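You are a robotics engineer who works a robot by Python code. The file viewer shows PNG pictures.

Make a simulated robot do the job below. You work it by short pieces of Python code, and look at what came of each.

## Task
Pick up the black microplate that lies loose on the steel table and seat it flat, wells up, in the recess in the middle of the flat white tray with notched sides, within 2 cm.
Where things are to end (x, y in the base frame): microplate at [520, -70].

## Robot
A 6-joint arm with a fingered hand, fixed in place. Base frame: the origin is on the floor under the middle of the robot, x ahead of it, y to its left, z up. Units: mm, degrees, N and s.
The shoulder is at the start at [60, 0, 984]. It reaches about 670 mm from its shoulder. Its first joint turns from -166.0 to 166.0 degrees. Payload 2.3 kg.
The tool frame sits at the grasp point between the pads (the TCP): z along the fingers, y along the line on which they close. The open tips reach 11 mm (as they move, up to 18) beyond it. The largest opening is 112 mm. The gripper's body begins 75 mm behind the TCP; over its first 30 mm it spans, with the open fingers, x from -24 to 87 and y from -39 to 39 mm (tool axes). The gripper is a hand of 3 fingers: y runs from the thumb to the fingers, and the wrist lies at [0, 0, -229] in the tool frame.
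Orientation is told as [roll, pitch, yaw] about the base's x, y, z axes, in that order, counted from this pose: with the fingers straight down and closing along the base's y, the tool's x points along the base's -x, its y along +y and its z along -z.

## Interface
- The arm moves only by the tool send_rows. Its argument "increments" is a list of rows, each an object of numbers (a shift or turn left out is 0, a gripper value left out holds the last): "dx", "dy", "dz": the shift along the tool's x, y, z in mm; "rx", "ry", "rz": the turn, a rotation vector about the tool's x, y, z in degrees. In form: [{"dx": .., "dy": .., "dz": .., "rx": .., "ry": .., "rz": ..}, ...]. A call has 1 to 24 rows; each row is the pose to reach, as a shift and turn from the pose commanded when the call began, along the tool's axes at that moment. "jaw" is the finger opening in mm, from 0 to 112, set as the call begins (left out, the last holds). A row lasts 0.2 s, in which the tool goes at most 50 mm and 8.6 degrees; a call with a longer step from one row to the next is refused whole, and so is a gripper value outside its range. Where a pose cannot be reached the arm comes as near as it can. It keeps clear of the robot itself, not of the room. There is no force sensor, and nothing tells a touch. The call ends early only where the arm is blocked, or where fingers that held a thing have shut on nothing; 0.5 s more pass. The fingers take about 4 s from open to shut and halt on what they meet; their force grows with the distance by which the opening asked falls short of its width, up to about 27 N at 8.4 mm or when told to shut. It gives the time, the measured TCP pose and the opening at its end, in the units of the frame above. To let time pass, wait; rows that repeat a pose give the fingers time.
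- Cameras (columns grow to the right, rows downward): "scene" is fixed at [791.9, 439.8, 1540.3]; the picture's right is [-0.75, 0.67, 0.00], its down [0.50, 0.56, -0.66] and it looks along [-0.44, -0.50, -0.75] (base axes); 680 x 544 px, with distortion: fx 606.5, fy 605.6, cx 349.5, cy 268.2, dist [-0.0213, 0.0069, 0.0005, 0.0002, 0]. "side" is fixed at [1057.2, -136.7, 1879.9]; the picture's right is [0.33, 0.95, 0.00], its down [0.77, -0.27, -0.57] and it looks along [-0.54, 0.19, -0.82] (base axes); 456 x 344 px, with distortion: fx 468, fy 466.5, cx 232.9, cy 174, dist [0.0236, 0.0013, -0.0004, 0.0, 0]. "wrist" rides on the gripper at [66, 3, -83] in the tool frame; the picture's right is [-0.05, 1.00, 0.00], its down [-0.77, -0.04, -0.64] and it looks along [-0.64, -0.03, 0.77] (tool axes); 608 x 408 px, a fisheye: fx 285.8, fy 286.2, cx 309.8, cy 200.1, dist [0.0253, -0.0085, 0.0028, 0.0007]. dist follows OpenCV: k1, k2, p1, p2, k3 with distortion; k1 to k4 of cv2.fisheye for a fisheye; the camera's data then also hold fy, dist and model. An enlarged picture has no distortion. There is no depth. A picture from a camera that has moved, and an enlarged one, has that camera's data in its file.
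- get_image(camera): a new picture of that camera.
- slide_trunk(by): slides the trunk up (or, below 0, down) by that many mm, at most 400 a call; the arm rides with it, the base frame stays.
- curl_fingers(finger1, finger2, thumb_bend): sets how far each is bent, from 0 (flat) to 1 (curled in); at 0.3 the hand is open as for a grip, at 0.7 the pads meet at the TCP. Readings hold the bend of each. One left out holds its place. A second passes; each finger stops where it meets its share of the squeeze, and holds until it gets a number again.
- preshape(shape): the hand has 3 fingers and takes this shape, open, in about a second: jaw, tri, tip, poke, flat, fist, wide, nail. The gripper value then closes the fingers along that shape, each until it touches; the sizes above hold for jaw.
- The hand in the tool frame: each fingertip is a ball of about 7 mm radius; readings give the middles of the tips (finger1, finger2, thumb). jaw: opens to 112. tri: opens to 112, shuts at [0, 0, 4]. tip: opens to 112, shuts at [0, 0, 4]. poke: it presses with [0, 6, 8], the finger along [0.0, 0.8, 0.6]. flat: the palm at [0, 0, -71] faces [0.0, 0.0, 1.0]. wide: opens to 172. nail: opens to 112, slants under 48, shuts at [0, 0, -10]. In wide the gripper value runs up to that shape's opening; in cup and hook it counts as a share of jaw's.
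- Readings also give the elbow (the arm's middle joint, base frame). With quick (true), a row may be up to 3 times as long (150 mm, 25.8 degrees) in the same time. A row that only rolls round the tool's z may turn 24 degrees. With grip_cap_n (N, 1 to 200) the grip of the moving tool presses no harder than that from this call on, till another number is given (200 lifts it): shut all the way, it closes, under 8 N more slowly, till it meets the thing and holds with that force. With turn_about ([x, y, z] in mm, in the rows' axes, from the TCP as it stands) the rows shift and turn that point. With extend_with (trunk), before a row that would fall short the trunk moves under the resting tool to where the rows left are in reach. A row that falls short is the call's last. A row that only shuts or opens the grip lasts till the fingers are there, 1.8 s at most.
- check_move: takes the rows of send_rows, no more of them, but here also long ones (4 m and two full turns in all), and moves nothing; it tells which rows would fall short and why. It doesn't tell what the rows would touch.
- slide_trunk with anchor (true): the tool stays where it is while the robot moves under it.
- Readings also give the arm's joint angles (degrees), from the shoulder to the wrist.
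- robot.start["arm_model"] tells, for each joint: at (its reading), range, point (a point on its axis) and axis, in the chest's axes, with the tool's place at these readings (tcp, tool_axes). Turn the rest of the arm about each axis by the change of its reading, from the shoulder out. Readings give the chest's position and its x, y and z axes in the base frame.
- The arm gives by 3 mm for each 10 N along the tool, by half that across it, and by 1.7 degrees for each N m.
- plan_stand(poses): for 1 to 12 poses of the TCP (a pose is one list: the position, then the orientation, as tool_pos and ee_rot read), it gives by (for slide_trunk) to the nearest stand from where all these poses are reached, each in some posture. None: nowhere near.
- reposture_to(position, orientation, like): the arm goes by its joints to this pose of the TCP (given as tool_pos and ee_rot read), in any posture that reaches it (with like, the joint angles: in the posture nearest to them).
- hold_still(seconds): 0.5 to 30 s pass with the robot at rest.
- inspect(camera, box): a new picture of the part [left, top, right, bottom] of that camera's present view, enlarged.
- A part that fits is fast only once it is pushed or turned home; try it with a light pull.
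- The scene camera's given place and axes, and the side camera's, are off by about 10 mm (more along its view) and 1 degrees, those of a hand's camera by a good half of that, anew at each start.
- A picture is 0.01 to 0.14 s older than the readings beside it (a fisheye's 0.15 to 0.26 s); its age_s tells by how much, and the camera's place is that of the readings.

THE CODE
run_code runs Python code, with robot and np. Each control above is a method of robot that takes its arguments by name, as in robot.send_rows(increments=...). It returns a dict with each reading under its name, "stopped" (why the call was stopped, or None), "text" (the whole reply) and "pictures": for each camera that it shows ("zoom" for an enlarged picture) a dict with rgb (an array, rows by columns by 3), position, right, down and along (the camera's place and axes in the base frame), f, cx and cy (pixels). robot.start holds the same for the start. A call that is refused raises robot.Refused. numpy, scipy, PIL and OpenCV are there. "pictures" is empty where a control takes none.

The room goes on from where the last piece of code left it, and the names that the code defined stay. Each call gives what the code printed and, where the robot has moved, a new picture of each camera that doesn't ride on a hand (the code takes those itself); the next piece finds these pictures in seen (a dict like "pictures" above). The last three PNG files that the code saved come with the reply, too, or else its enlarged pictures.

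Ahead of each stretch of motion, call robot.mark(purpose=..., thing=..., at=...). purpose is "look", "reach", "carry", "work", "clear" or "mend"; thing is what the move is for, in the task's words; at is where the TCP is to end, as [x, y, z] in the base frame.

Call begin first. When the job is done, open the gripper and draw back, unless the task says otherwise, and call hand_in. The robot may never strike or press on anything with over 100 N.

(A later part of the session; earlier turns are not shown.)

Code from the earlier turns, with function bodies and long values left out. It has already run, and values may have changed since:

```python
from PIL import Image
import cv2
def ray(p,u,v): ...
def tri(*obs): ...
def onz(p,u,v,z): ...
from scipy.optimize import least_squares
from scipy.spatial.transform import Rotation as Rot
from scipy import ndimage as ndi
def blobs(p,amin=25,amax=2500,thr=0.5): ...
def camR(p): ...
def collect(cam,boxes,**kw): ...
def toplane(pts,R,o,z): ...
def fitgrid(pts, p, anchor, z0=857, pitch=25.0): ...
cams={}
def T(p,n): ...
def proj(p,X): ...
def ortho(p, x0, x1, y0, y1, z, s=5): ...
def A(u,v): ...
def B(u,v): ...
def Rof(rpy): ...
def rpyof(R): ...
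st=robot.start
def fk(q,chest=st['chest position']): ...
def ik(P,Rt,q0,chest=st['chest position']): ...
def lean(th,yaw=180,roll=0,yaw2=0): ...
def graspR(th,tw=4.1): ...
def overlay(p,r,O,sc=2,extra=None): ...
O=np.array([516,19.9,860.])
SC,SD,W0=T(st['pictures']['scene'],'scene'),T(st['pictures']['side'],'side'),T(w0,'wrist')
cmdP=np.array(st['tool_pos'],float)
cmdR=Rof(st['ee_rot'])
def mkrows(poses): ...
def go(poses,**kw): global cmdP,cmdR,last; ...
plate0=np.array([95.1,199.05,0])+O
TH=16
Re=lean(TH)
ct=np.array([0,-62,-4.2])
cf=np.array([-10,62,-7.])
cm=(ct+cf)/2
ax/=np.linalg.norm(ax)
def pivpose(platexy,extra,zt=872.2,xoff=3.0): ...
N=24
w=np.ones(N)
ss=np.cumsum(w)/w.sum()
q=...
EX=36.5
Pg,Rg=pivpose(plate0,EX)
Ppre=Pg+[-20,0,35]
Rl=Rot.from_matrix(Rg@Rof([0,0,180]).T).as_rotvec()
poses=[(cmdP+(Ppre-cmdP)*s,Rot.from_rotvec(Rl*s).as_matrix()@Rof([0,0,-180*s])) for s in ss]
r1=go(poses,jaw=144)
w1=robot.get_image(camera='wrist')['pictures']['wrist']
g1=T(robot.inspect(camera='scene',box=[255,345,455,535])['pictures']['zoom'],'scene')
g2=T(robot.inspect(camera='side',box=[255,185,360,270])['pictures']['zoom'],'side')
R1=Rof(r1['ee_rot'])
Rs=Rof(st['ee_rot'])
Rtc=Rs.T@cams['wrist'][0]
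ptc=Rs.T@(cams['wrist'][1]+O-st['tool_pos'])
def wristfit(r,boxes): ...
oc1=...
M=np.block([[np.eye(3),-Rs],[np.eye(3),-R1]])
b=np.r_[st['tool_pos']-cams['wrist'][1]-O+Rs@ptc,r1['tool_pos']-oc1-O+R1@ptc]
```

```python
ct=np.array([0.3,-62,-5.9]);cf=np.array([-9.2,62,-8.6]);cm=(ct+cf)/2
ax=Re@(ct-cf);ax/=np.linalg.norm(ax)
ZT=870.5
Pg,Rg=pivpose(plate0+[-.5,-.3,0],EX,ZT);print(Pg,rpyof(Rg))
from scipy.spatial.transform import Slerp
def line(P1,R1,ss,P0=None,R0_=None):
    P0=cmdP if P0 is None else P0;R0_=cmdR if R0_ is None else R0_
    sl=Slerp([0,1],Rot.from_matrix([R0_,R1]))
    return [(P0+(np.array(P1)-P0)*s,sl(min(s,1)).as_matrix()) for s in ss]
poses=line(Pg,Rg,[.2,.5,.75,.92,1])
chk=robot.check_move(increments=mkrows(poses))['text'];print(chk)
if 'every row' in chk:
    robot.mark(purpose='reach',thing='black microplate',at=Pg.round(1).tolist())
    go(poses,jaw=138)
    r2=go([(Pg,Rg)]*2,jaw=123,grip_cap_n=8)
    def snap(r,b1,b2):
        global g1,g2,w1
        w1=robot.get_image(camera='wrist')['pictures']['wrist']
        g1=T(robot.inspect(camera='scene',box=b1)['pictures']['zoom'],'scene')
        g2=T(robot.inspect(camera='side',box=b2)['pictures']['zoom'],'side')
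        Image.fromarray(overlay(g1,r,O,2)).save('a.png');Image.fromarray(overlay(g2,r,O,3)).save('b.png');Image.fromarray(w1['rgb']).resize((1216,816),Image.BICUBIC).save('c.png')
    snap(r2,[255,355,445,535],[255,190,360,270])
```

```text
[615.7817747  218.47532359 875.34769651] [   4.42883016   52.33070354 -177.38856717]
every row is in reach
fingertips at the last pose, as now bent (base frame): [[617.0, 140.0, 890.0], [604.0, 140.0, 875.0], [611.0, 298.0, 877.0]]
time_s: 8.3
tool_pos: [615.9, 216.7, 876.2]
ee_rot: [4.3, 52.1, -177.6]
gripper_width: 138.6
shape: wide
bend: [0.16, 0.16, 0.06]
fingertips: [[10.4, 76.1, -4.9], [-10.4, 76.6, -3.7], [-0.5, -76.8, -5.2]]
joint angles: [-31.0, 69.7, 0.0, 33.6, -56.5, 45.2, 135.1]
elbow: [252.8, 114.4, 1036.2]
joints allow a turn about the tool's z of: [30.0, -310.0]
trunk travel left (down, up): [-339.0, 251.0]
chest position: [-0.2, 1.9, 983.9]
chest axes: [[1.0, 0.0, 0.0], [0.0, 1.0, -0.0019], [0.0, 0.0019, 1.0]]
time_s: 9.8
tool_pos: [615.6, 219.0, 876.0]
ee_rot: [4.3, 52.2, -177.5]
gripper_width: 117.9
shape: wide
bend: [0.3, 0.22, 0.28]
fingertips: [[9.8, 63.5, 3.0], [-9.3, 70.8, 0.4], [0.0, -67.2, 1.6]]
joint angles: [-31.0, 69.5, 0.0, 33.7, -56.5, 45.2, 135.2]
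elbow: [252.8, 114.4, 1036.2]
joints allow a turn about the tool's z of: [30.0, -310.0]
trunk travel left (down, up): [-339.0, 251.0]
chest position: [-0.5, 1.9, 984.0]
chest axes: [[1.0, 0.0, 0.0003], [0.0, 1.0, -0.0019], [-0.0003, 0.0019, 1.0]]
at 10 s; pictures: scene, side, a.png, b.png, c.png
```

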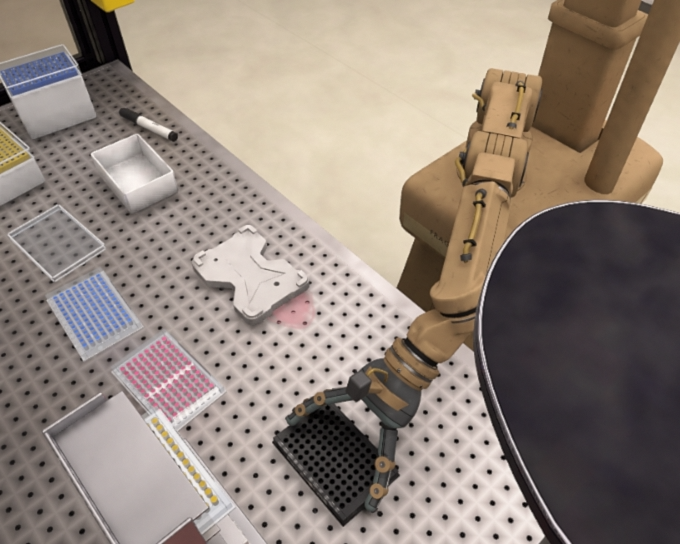

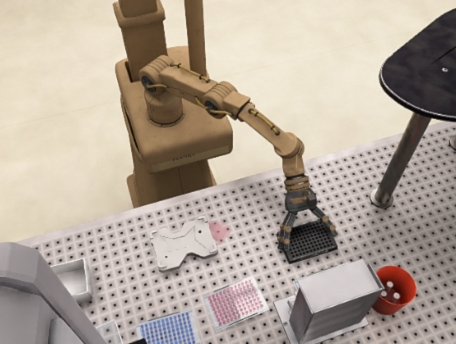

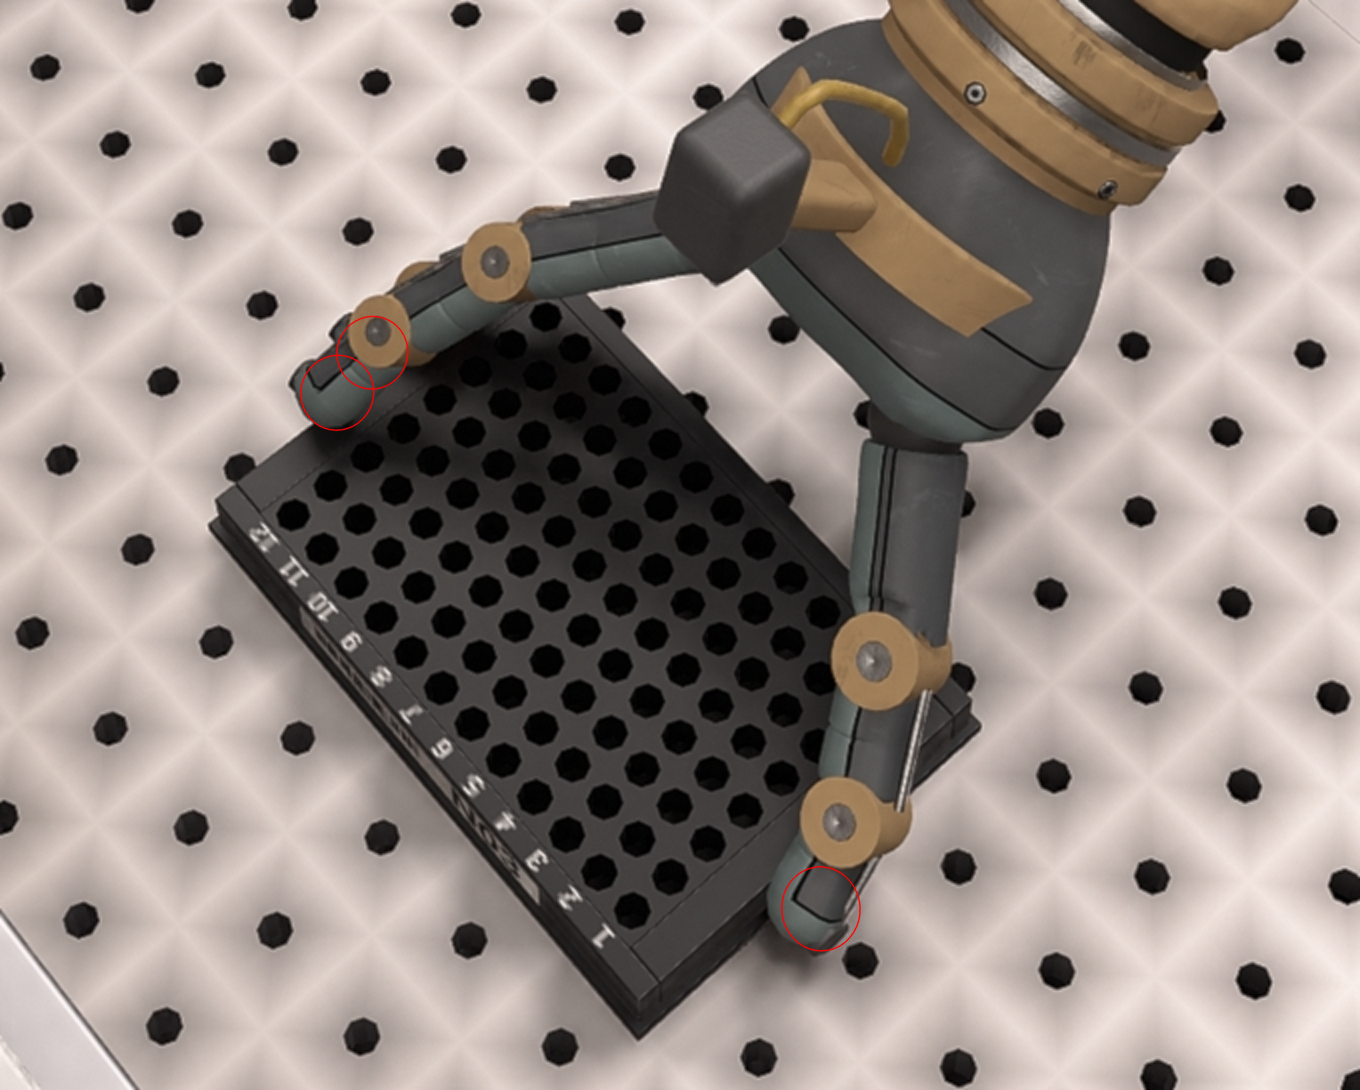

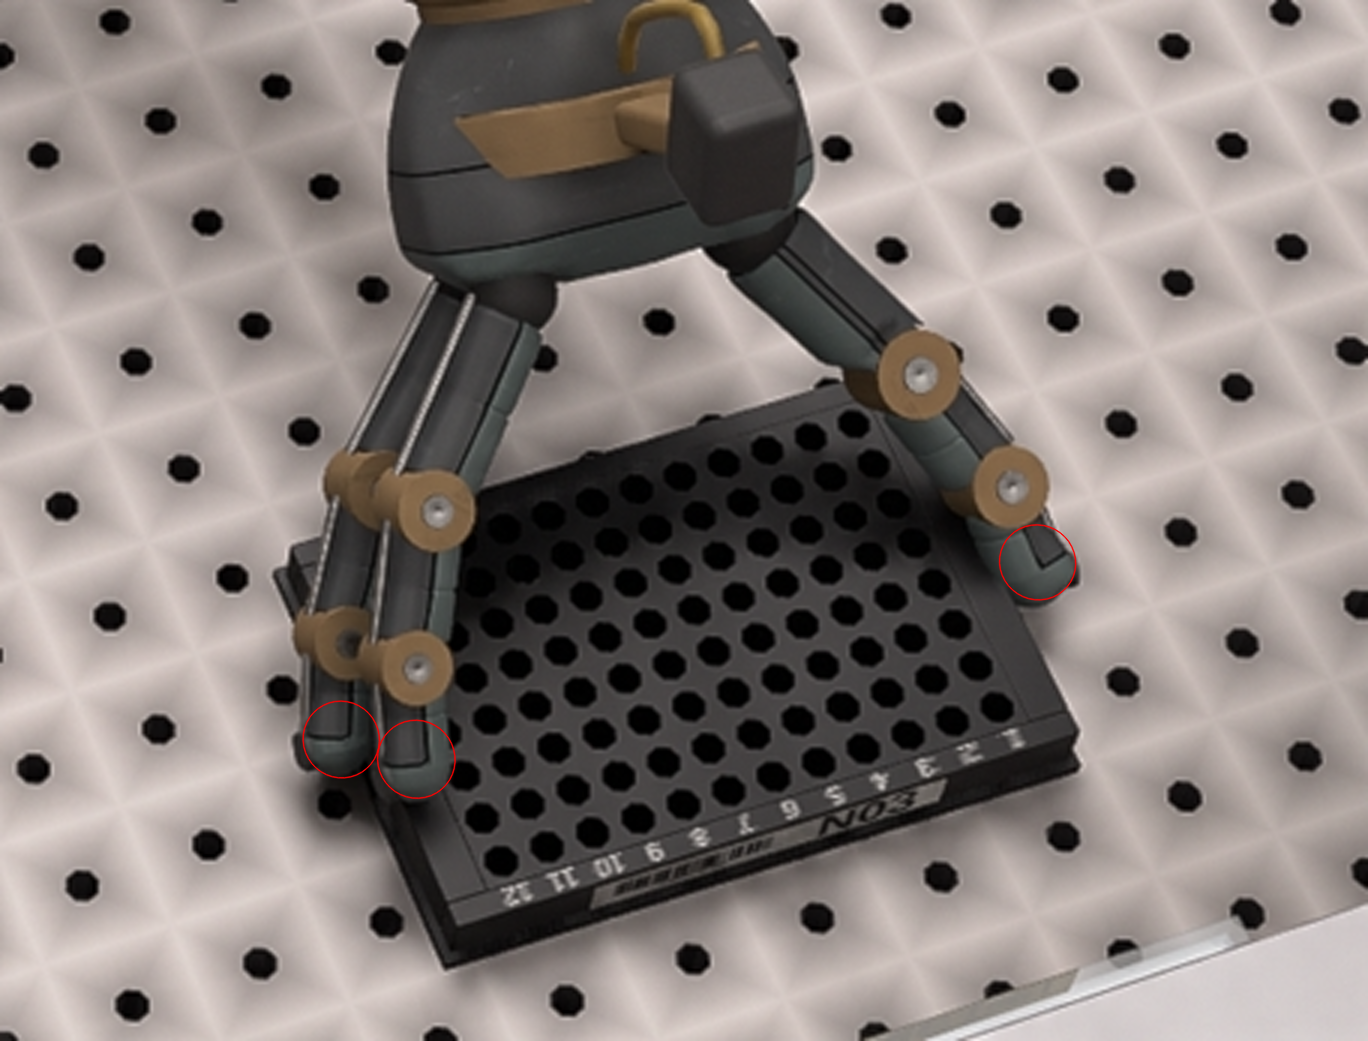

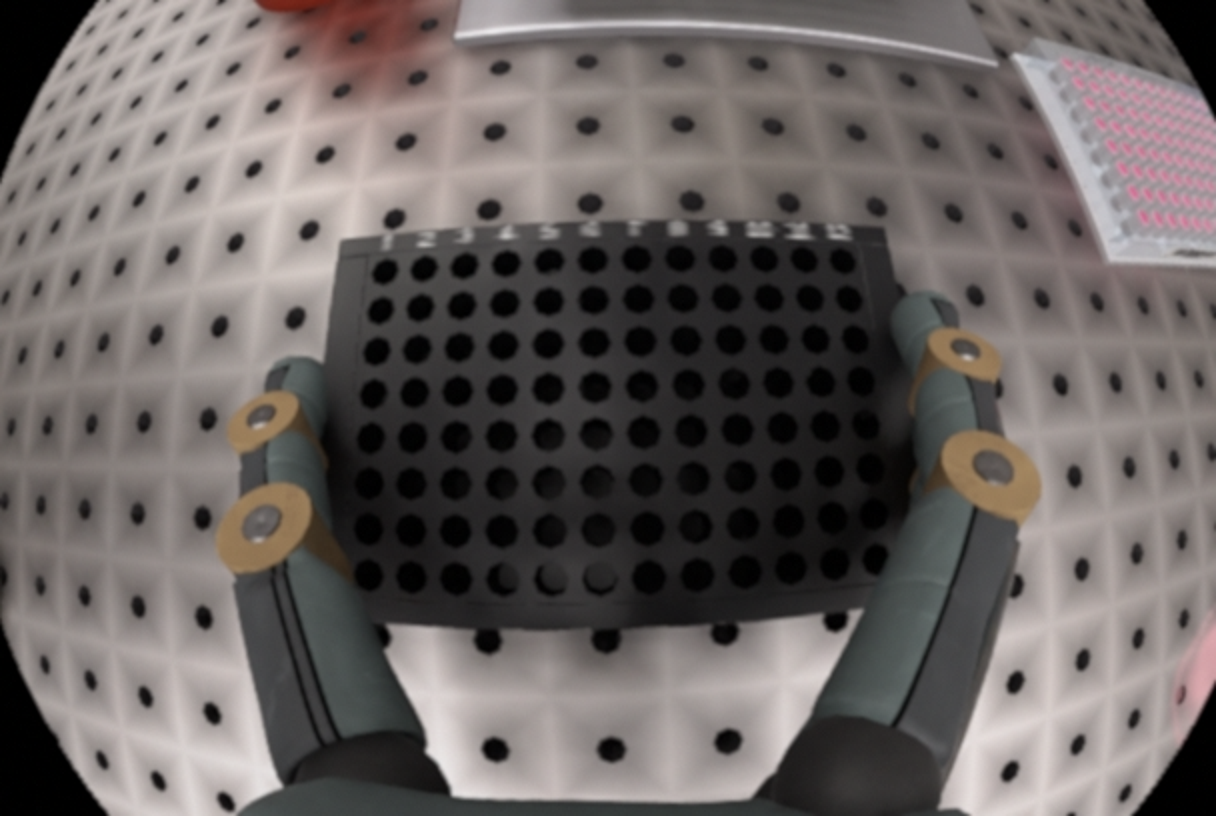

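```python
WELLS=np.array([[(i-3.5)*9,(j-5.5)*9,14.35] for i in range(8) for j in range(12)])
def wellblobs(p,Pp,Rp):
    g=cv2.GaussianBlur(p['rgb'].astype(np.float32).mean(2),(0,0),0.8)
    uv=proj(p,WELLS@Rp.T+Pp);pitch=np.linalg.norm(uv[1]-uv[0]);k=int(pitch*1.1)|1
    bg=cv2.morphologyEx(g,cv2.MORPH_CLOSE,cv2.getStructuringElement(cv2.MORPH_ELLIPSE,(k,k)))
    m=(g<0.5*bg)&(bg<110)
    lab,n=ndi.label(m);out=[];a0=np.pi*(pitch*.35)**2
    for i,s in enumerate(ndi.find_objects(lab)):
        mm=ndi.binary_fill_holes(lab[s]==i+1);a=mm.sum()
        if a<.5*a0 or a>1.6*a0: continue
        ys,xs=np.nonzero(mm);e=np.linalg.eigvalsh(np.cov(xs,ys))
        if e[1]/e[0]>2.4 or a/(4*np.pi*np.sqrt(e[0]*e[1]))<0.95: continue
        out.append((xs.mean()+s[1].start,ys.mean()+s[0].start))
    return np.array(out).reshape(-1,2),pitch
def platefit(ps,Pp,Rp=np.eye(3)):
    Pp=np.array(Pp,float);D=[wellblobs(p,Pp,Rp) for p in ps]
    x=np.r_[Pp,Rot.from_matrix(Rp).as_rotvec()]
    for tol in (.5,.3,.15,.08):
        M=[]
        for p,(b,pitch) in zip(ps,D):
            uv=proj(p,Rot.from_rotvec(x[3:]).apply(WELLS)+x[:3]);d=np.linalg.norm(b[:,None]-uv[None],axis=2)
            ok=d.min(1)<tol*pitch;M.append((p,b[ok],WELLS[d.argmin(1)[ok]]))
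        f=lambda x:np.concatenate([(proj(p,Rot.from_rotvec(x[3:]).apply(W)+x[:3])-b).ravel() for p,b,W in M if len(b)])
        s=least_squares(f,x,loss='soft_l1',f_scale=.5,x_scale=[1,1,1,.02,.02,.02]);x=s.x
    print('plate bottom centre (table)',x[:3].round(2),'rot',np.degrees(x[3:]).round(2),'n',[(len(m[1]),len(d[0])) for m,d in zip(M,D)],'rms px',np.sqrt((s.fun**2).mean()).round(2))
    return x[:3],Rot.from_rotvec(x[3:]).as_matrix()
Pp,Rp=platefit([g1,g2],[96,197,0])
def ease(n):
    t=np.arange(1,n+1)/n;return 0.5*t+0.5*(3*t*t-2*t**3)
p0=(plate0+[-.5,-.3,0])[:2];p1=np.array([497,170.])
drag=[pivpose(p0+(p1-p0)*s,EX*(1-s**1.25),ZT-.4*s) for s in ease(13)]
q=r2['joint angles']
for P,R in drag:
    q,e=ik(P,R,q);print(P.round(1),q.round(),round(e,1))
print(robot.check_move(increments=mkrows(drag))['text'])
```

```text
plate bottom centre (table) [9.556e+01 1.954e+02 2.000e-02] rot [-0.01 -0.01 -0.77] n [(92, 92), (87, 87)] rms px 0.14
[610.4 216.2 875.2] [-31.  68.   0.  38. -57.  44. 137.] 0.0
[603.4 213.2 875. ] [-31.  64.   0.  43. -57.  43. 138.] 0.0
[594.9 209.6 874.6] [-31.  62.   0.  47. -55.  43. 137.] 0.0
[585.3 205.5 874.2] [-30.  59.   0.  50. -51.  43. 134.] 0.0
[574.9 201.1 873.7] [-30.  57.   0.  53. -47.  45. 130.] 0.0
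[564.  196.5 873.2] [-29.  55.   0.  54. -43.  47. 125.] 0.0
[552.9 191.9 872.7] [-29.  53.   0.  55. -39.  51. 119.] 0.0
[541.9 187.3 872.1] [-28.  52.   0.  55. -36.  55. 114.] 0.0
[531.3 182.9 871.6] [-27.  52.   0.  54. -33.  60. 109.] 0.0
[521.5 178.8 871.1] [-26.  52.   0.  52. -31.  65. 104.] 0.0
[512.8 175.3 870.7] [-25.  52.   0.  51. -30.  69. 100.] 0.0
[505.5 172.3 870.4] [-25.  52.   0.  49. -29.  74.  97.] 0.0
[500.  170.  870.1] [-24.  53.   0.  47. -29.  77.  95.] 0.0
every row is in reach
fingertips at the last pose, as now bent (base frame): [[510.0, 106.0, 870.0], [490.0, 98.0, 868.0], [500.0, 236.0, 870.0]]
at 10 s; pictures: scene, side
```

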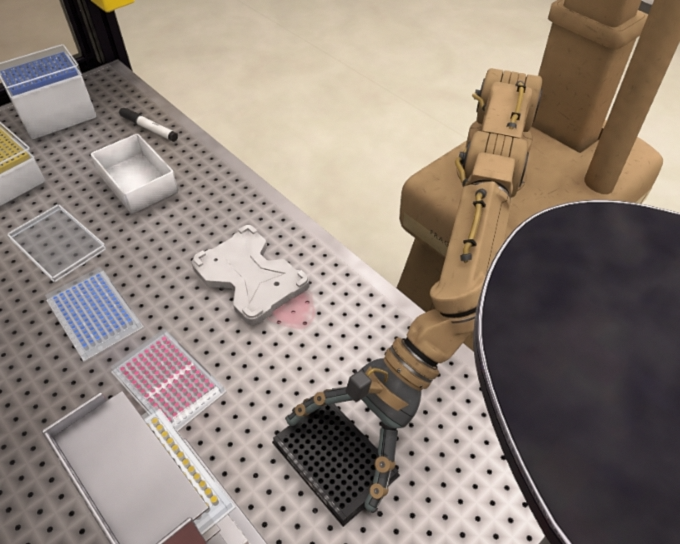

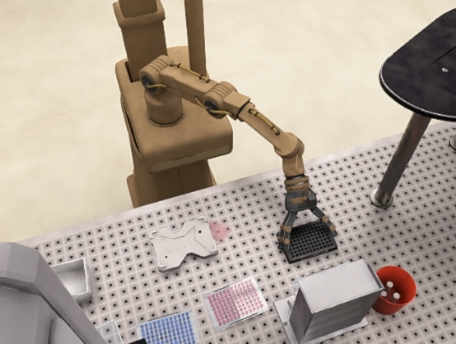

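```python
np.set_printoptions(suppress=True)
robot.mark(purpose='work',thing='black microplate',at=drag[-1][0].round(1).tolist())
r3=robot.curl_fingers(finger1=0.19);print(r3['text'])
ft=np.array(r3['fingertips'])
if ft[0,1]>70 and ft[1,1]-ft[2,1]<139.8:
    r4=go(drag)
    snap(r4,[300,290,490,470],[225,165,330,245])
else:
    snap(r3,[255,355,445,535],[255,190,360,270])
```

```text
time_s: 10.8
tool_pos: [615.5, 218.8, 876.1]
ee_rot: [4.3, 52.2, -177.5]
gripper_width: 124.4
shape: fingers
bend: [0.2, 0.22, 0.21]
fingertips: [[9.8, 71.2, -0.5], [-9.3, 70.8, 0.4], [0.4, -67.6, 1.5]]
joint angles: [-31.0, 69.5, 0.0, 33.7, -56.5, 45.2, 135.2]
elbow: [252.8, 114.4, 1036.2]
trunk travel left (down, up): [-339.0, 251.0]
chest position: [-0.6, 1.6, 983.9]
chest axes: [[1.0, 0.0, 0.0004], [0.0, 1.0, -0.0017], [-0.0004, 0.0017, 1.0]]
time_s: 13.7
tool_pos: [500.0, 168.5, 872.0]
ee_rot: [-0.3, 16.3, -179.7]
gripper_width: 125.0
shape: fingers
bend: [0.2, 0.22, 0.2]
fingertips: [[9.8, 71.2, -0.5], [-10.0, 69.5, 0.7], [0.4, -67.6, 1.5]]
joint angles: [-23.8, 51.8, 0.0, 49.3, -27.9, 75.5, 94.5]
elbow: [244.2, 81.0, 1101.6]
joints allow a turn about the tool's z of: [70.0, -260.0]
trunk travel left (down, up): [-339.0, 251.0]
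chest position: [-0.4, 1.7, 984.0]
chest axes: [[1.0, 0.0, 0.0002], [0.0, 1.0, -0.0017], [-0.0002, 0.0017, 1.0]]
at 14 s; pictures: scene, side, a.png, b.png, c.png
```

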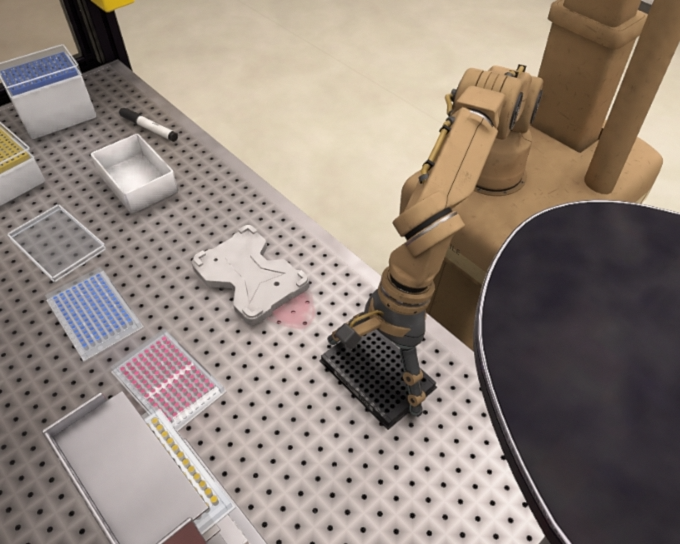

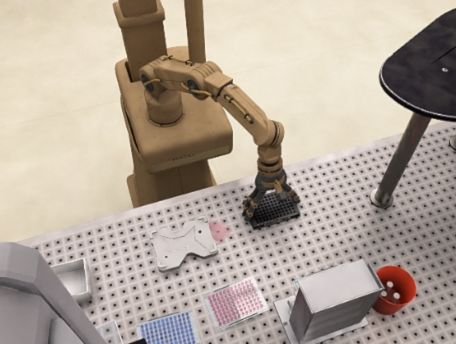

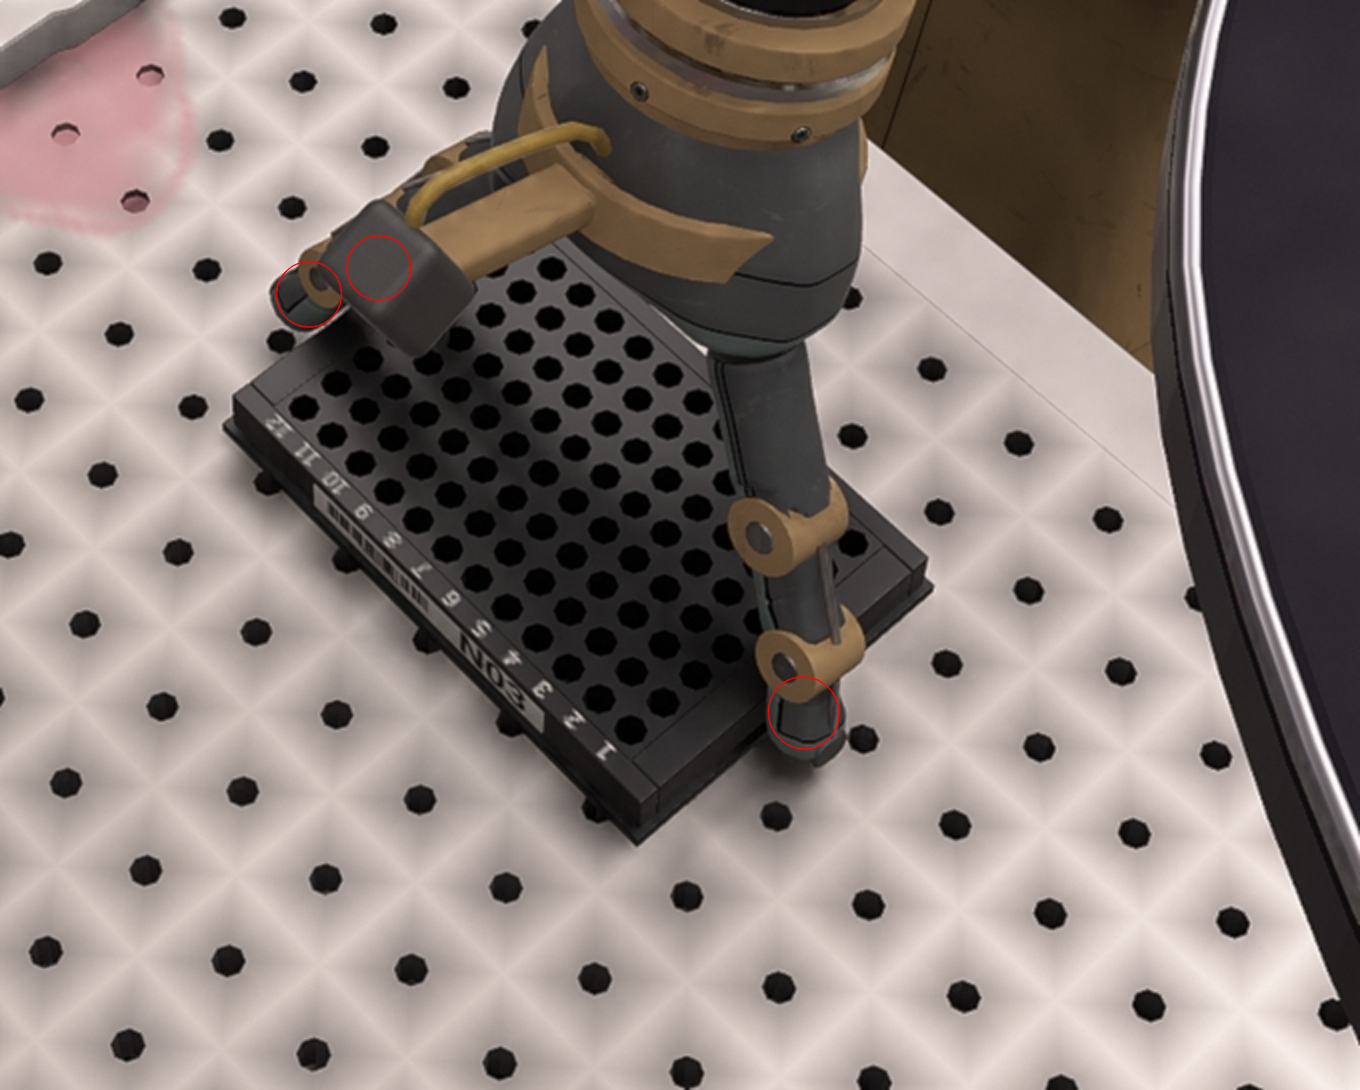

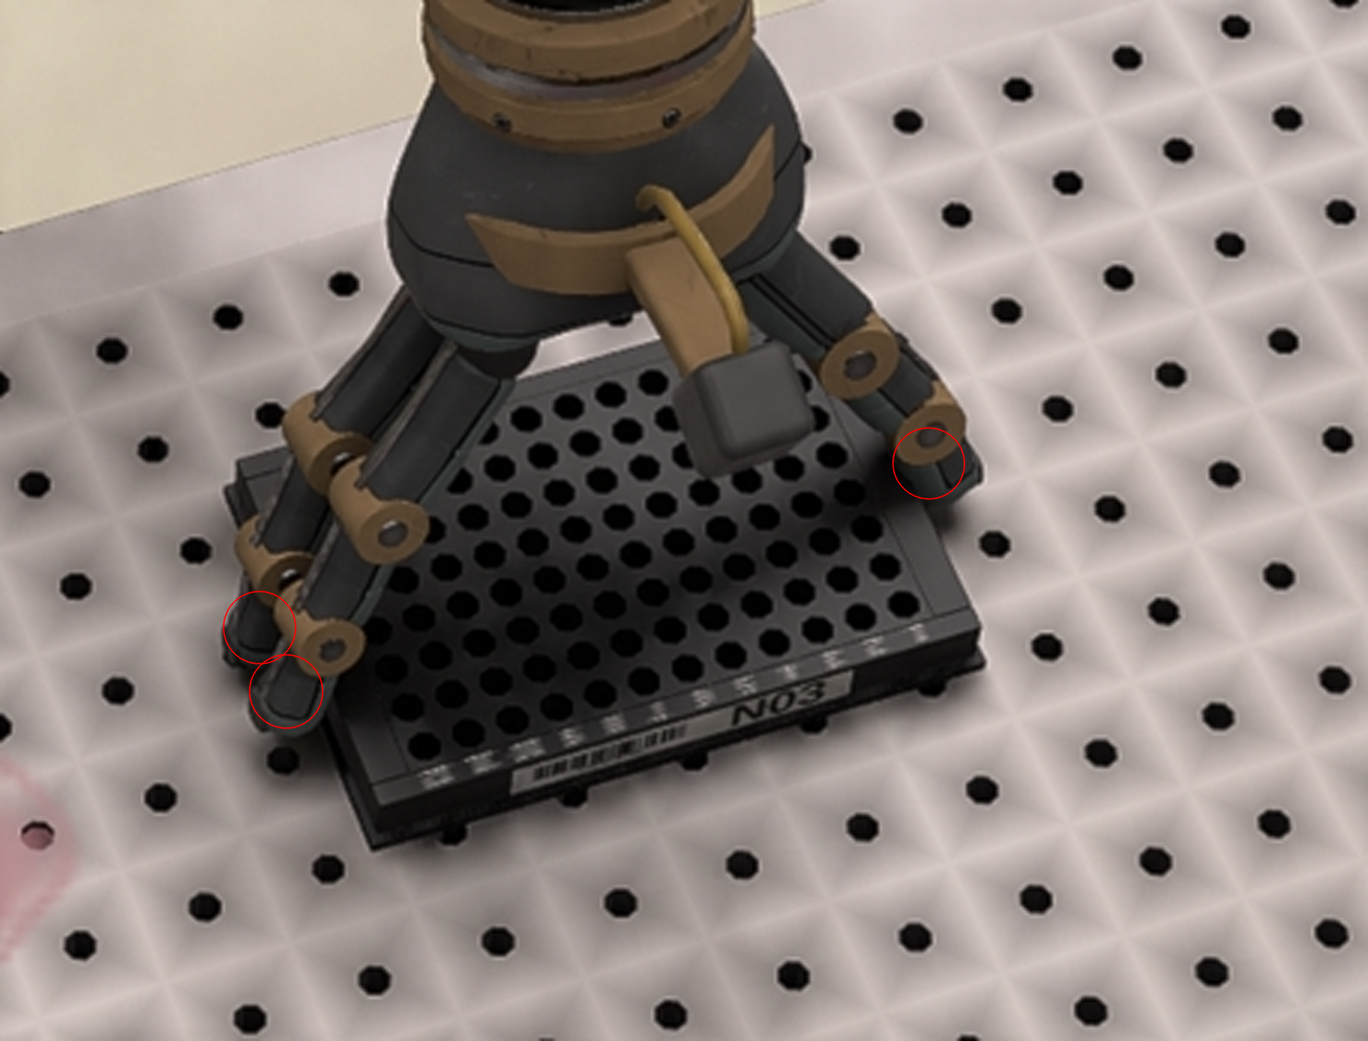

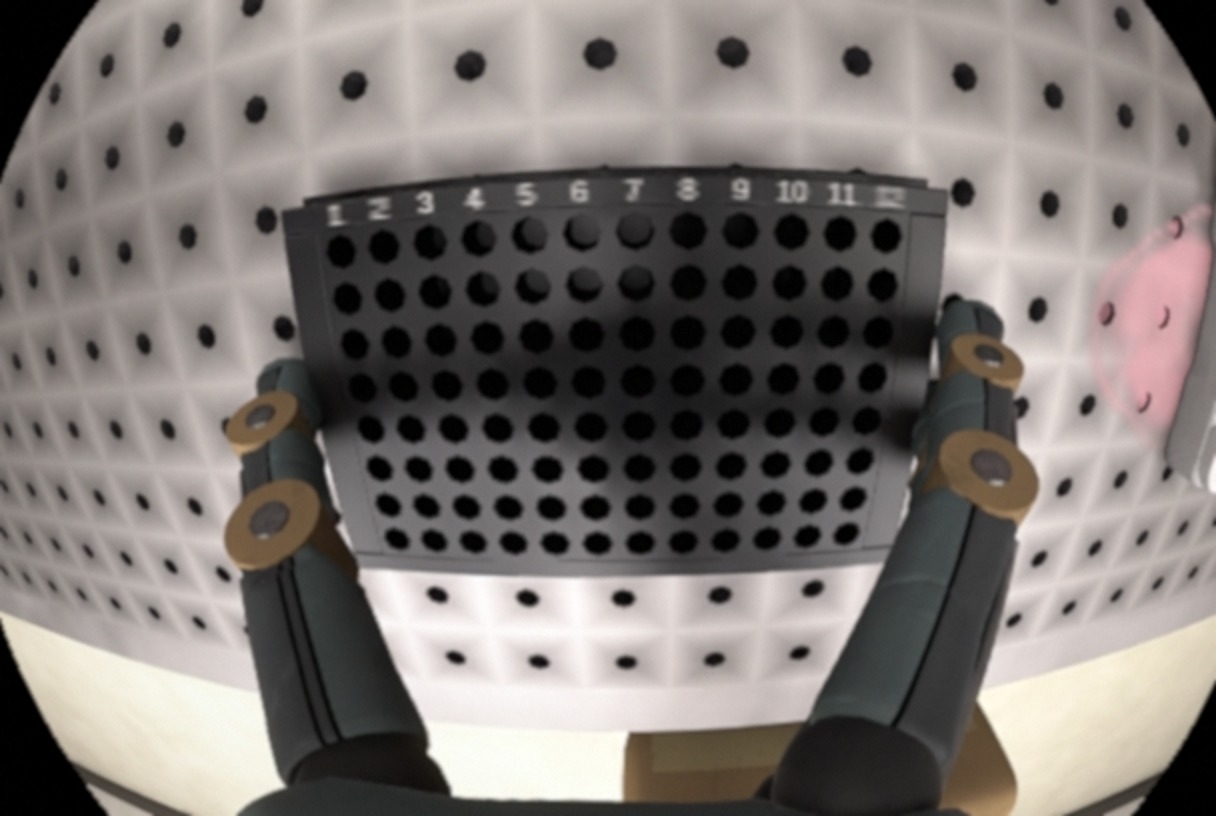

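```python
a,_=tri((g1,*A(304,407)),(g2,*B(424,746)));b,_=tri((g1,*A(630,730)),(g2,*B(904,604)));print(a,b)
Pp,Rp=platefit([g1,g2],(a+b)/2-[31.5,0,14.35])
R4=Rof(r4['ee_rot'])
X,r=tri((g1,*A(784,665)),(g2,*B(930,437)));print('th dip',X,r,((X+O-r4['tool_pos'])@R4).round(1))
print('th tip',tri((g1,*A(806,728)),(g2,*B(940,470))),'f1 tip',tri((g1,*A(303,299)),(g2,*B(286,700))))
Rc4,oc4=wristfit(r4,[(150,10,240,80),(220,5,320,75),(300,5,400,75),(390,15,470,85),(200,285,290,350),(270,285,360,350),(340,280,430,345)])
Image.fromarray(w1['rgb']).save('c.png')
```

```text
[13.3 98.2 14.8] [ 14.4 197.2  15.1]
plate bottom centre (table) [-17.7  147.96   0.44] rot [ 0.04 -0.12 -0.49] n [(79, 80), (71, 73)] rms px 0.28
th dip [-11.7 212.3  29.3] [0.5, 0.5] [  9.3 -63.8 -15. ]
th tip (array([-14.4, 218.4,   9.2]), [0.0, 0.0]) f1 tip (array([-5. , 77.1, 13.8]), [0.0, 0.0])
code4:50: RuntimeWarning: Mean of empty slice.
  print(ok.sum(),len(pts),'rms mm',np.sqrt(((P-G)[ok]**2).sum(1).mean()).round(3))
numpy/_core/_methods.py:144: RuntimeWarning: invalid value encountered in scalar divide
  ret = ret.dtype.type(ret / rcount)
0 10 rms mm nan
cam in tool [ 65.3   4.7 -84.9] rot diff [-0. -0.  0.]
at 14 s; pictures: c.png
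```

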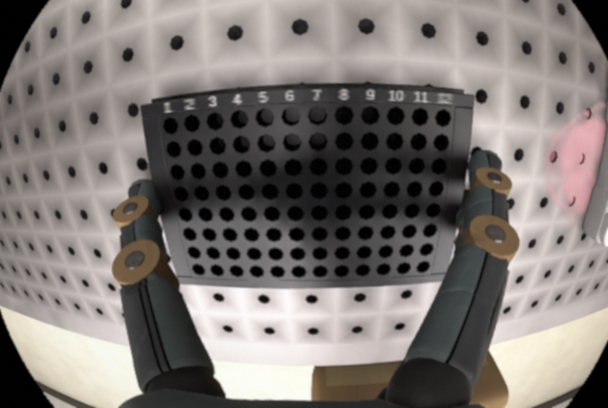

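```python
robot.mark(purpose='reach',thing='black microplate',at=cmdP.round(1).tolist())
r5=robot.curl_fingers(finger1=0.28);print(r5['text'])
snap(r5,[300,290,490,470],[225,165,330,245])
Pp,Rp=platefit([g1,g2],Pp,Rp)
SEAT=np.array([5.0,-89.9,16.0])
def aim(Pp,Rp,goal):
    dR=Rp.T
    return goal+O+dR@(cmdP-(Pp+O)),dR@cmdR
Ph,Rh=aim(Pp,Rp,SEAT+[0,0,11])
print(Ph,rpyof(Rh))
fr=[0,.01,.05,.13,.25,.39,.53,.67,.79,.89,.96,1]
zz_=[4,12,22,30,34,35,35,35,34,32,30,None]
carry=[]
for (P,R),dz in zip(line(Ph,Rh,fr),zz_):
    if dz is not None: P[2]=cmdP[2]+dz
    carry.append((P,R))
q=r5['joint angles']
for P,R in carry:
    q,e=ik(P,R,q);print(P.round(1),q.round(),round(e,1))
print(robot.check_move(increments=mkrows(carry))['text'])
```

```text
time_s: 14.7
tool_pos: [500.2, 169.4, 871.7]
ee_rot: [-0.1, 16.2, -179.8]
gripper_width: 122.6
shape: fingers
bend: [0.24, 0.23, 0.2]
fingertips: [[9.4, 69.4, 2.3], [-10.0, 69.5, 0.7], [0.3, -68.6, 0.8]]
joint angles: [-23.8, 51.9, 0.0, 49.1, -28.2, 75.7, 94.6]
elbow: [244.2, 81.0, 1101.6]
trunk travel left (down, up): [-339.0, 251.0]
chest position: [-0.5, 1.4, 983.9]
chest axes: [[1.0, -0.0001, 0.0003], [0.0001, 1.0, -0.0014], [-0.0003, 0.0014, 1.0]]
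plate bottom centre (table) [-18.13 148.     0.04] rot [-0.02 -0.12 -0.37] n [(79, 80), (70, 73)] rms px 0.14
[523.13810233 -67.88693139 897.05993686] [  -0.01642854   15.87855585 -179.6315288 ]
[500.  170.  874.1] [-24.  53.   0.  46. -29.  78.  94.] 0.0
[500.2 167.6 882.1] [-24.  52.   0.  45. -30.  80.  93.] 0.0
[501.2 158.1 892.1] [-23.  51.   0.  45. -30.  82.  91.] 0.0
[503.  139.1 900.1] [-20.  49.   0.  47. -29.  82.  88.] 0.0
[505.8 110.5 904.1] [-16.  46.   0.  51. -27.  80.  85.] 0.0
[509.   77.2 905.1] [-11.  44.   0.  55. -25.  77.  80.] 0.0
[512.3  43.9 905.1] [ -6.  43.   0.  56. -23.  76.  75.] 0.0
[515.5  10.6 905.1] [ -2.  44.   0.  55. -22.  77.  70.] 0.0
[518.3 -17.9 904.1] [  3.  45.   0.  53. -21.  78.  65.] 0.0
[520.6 -41.7 902.1] [  6.  47.   0.  51. -21.  79.  61.] 0.0
[522.2 -58.4 900.1] [  8.  48.   0.  48. -20.  80.  58.] 0.0
[523.1 -67.9 897.1] [ 10.  49.   0.  47. -20.  81.  56.] 0.0
every row is in reach
fingertips at the last pose, as now bent (base frame): [[534.0, -138.0, 898.0], [514.0, -139.0, 894.0], [523.0, 0.0, 896.0]]
at 15 s; pictures: scene, side, a.png, b.png, c.png
```

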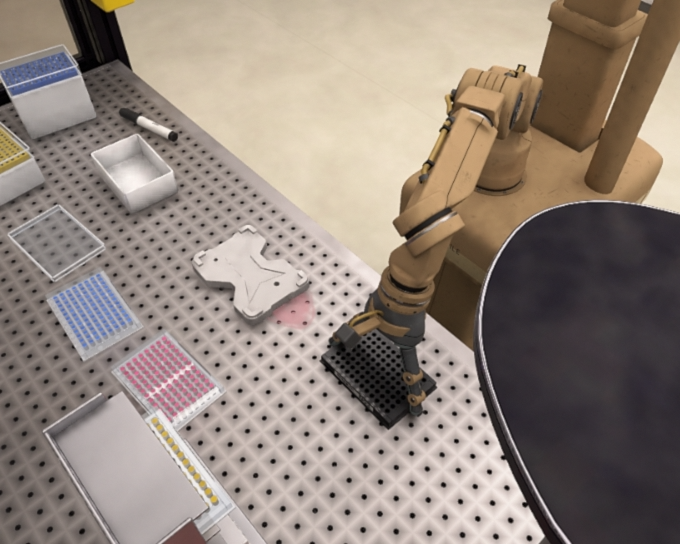

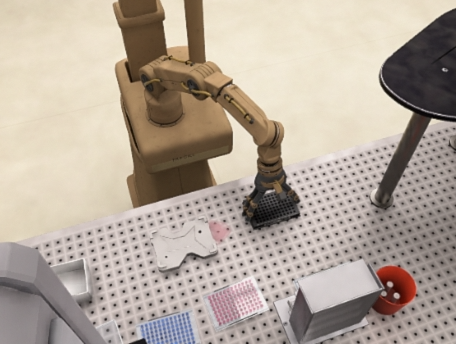

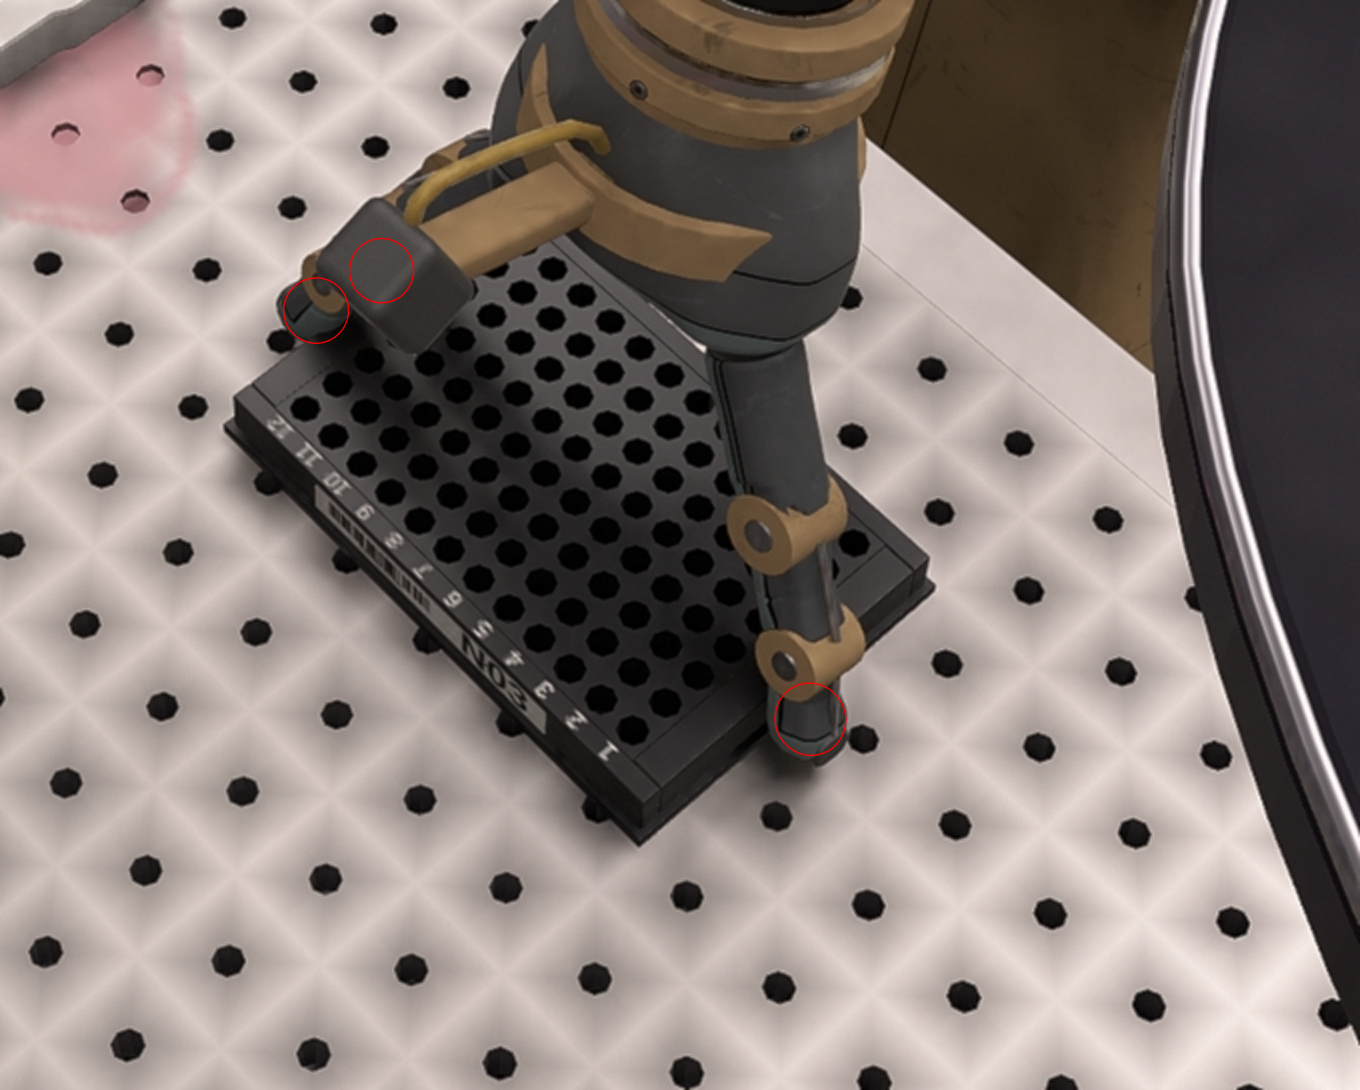

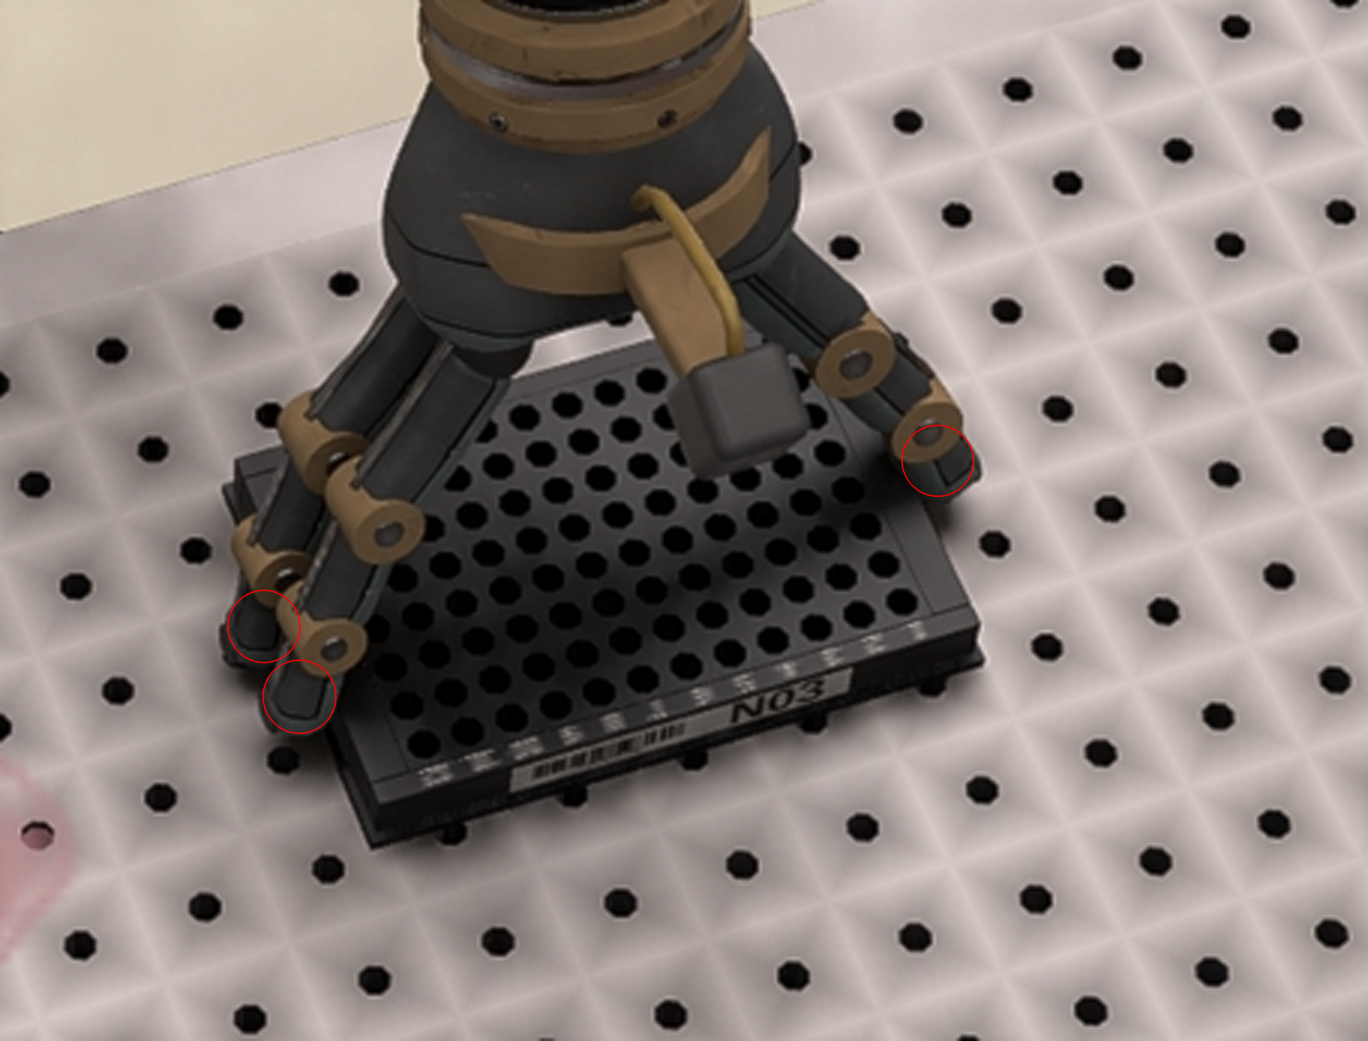

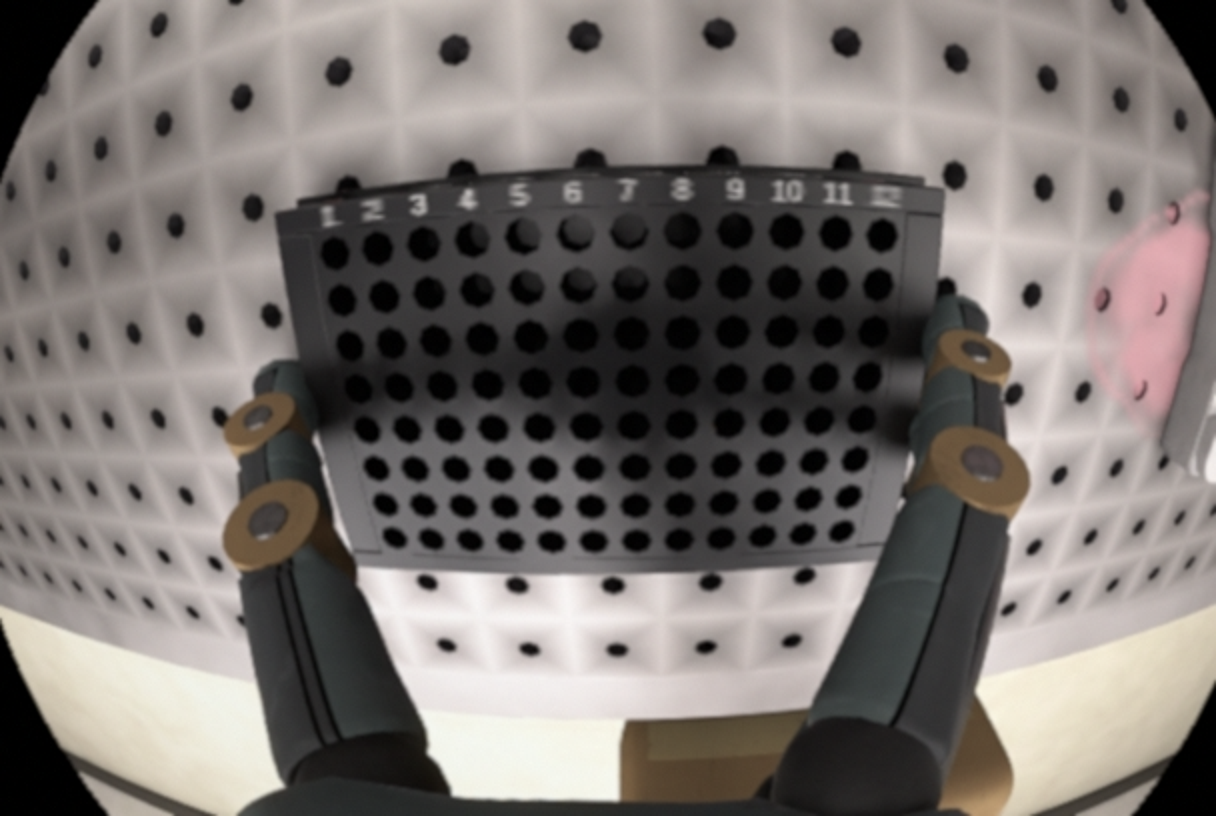

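```python
robot.mark(purpose='carry',thing='black microplate',at=(Ph-[0,0,11]).round(1).tolist())
r6=go(carry)
snap(r6,[170,190,340,340],[135,195,235,275])
Pp,Rp=platefit([g1,g2],SEAT+[0,0,11])
```

```text
time_s: 17.4
tool_pos: [522.8, -70.1, 896.7]
ee_rot: [-0.1, 15.9, -179.8]
gripper_width: 113.1
shape: fingers
bend: [0.3, 0.26, 0.24]
fingertips: [[9.5, 62.7, 4.5], [-9.4, 67.0, 2.8], [0.4, -64.8, 3.1]]
joint angles: [10.1, 49.7, 0.0, 46.3, -20.0, 81.0, 55.7]
elbow: [252.0, -35.9, 1108.1]
joints allow a turn about the tool's z of: [110.0, -220.0]
trunk travel left (down, up): [-339.0, 251.0]
chest position: [-0.2, 0.9, 983.9]
chest axes: [[1.0, 0.0, 0.0], [0.0, 1.0, -0.0009], [0.0, 0.0009, 1.0]]
Traceback (most recent call last):
  File "code19", line 5, in <module>
    Pp,Rp=platefit([g1,g2],SEAT+[0,0,11])
          ~~~~~~~~^^^^^^^^^^^^^^^^^^^^^^^
  File "code15", line 25, in platefit
    s=least_squares(f,x,loss='soft_l1',f_scale=.5,x_scale=[1,1,1,.02,.02,.02]);x=s.x
  File "code15", line 24, in <lambda>
    f=lambda x:np.concatenate([(proj(p,Rot.from_rotvec(x[3:]).apply(W)+x[:3])-b).ravel() for p,b,W in M if len(b)])
               ~~~~~~~~~~~~~~^^^^^^^^^^^^^^^^^^^^^^^^^^^^^^^^^^^^^^^^^^^^^^^^^^^^^^^^^^^^^^^^^^^^^^^^^^^^^^^^^^^^^^
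ValueError: need at least one array to concatenate
at 17 s; pictures: scene, side, a.png, b.png, c.png
```

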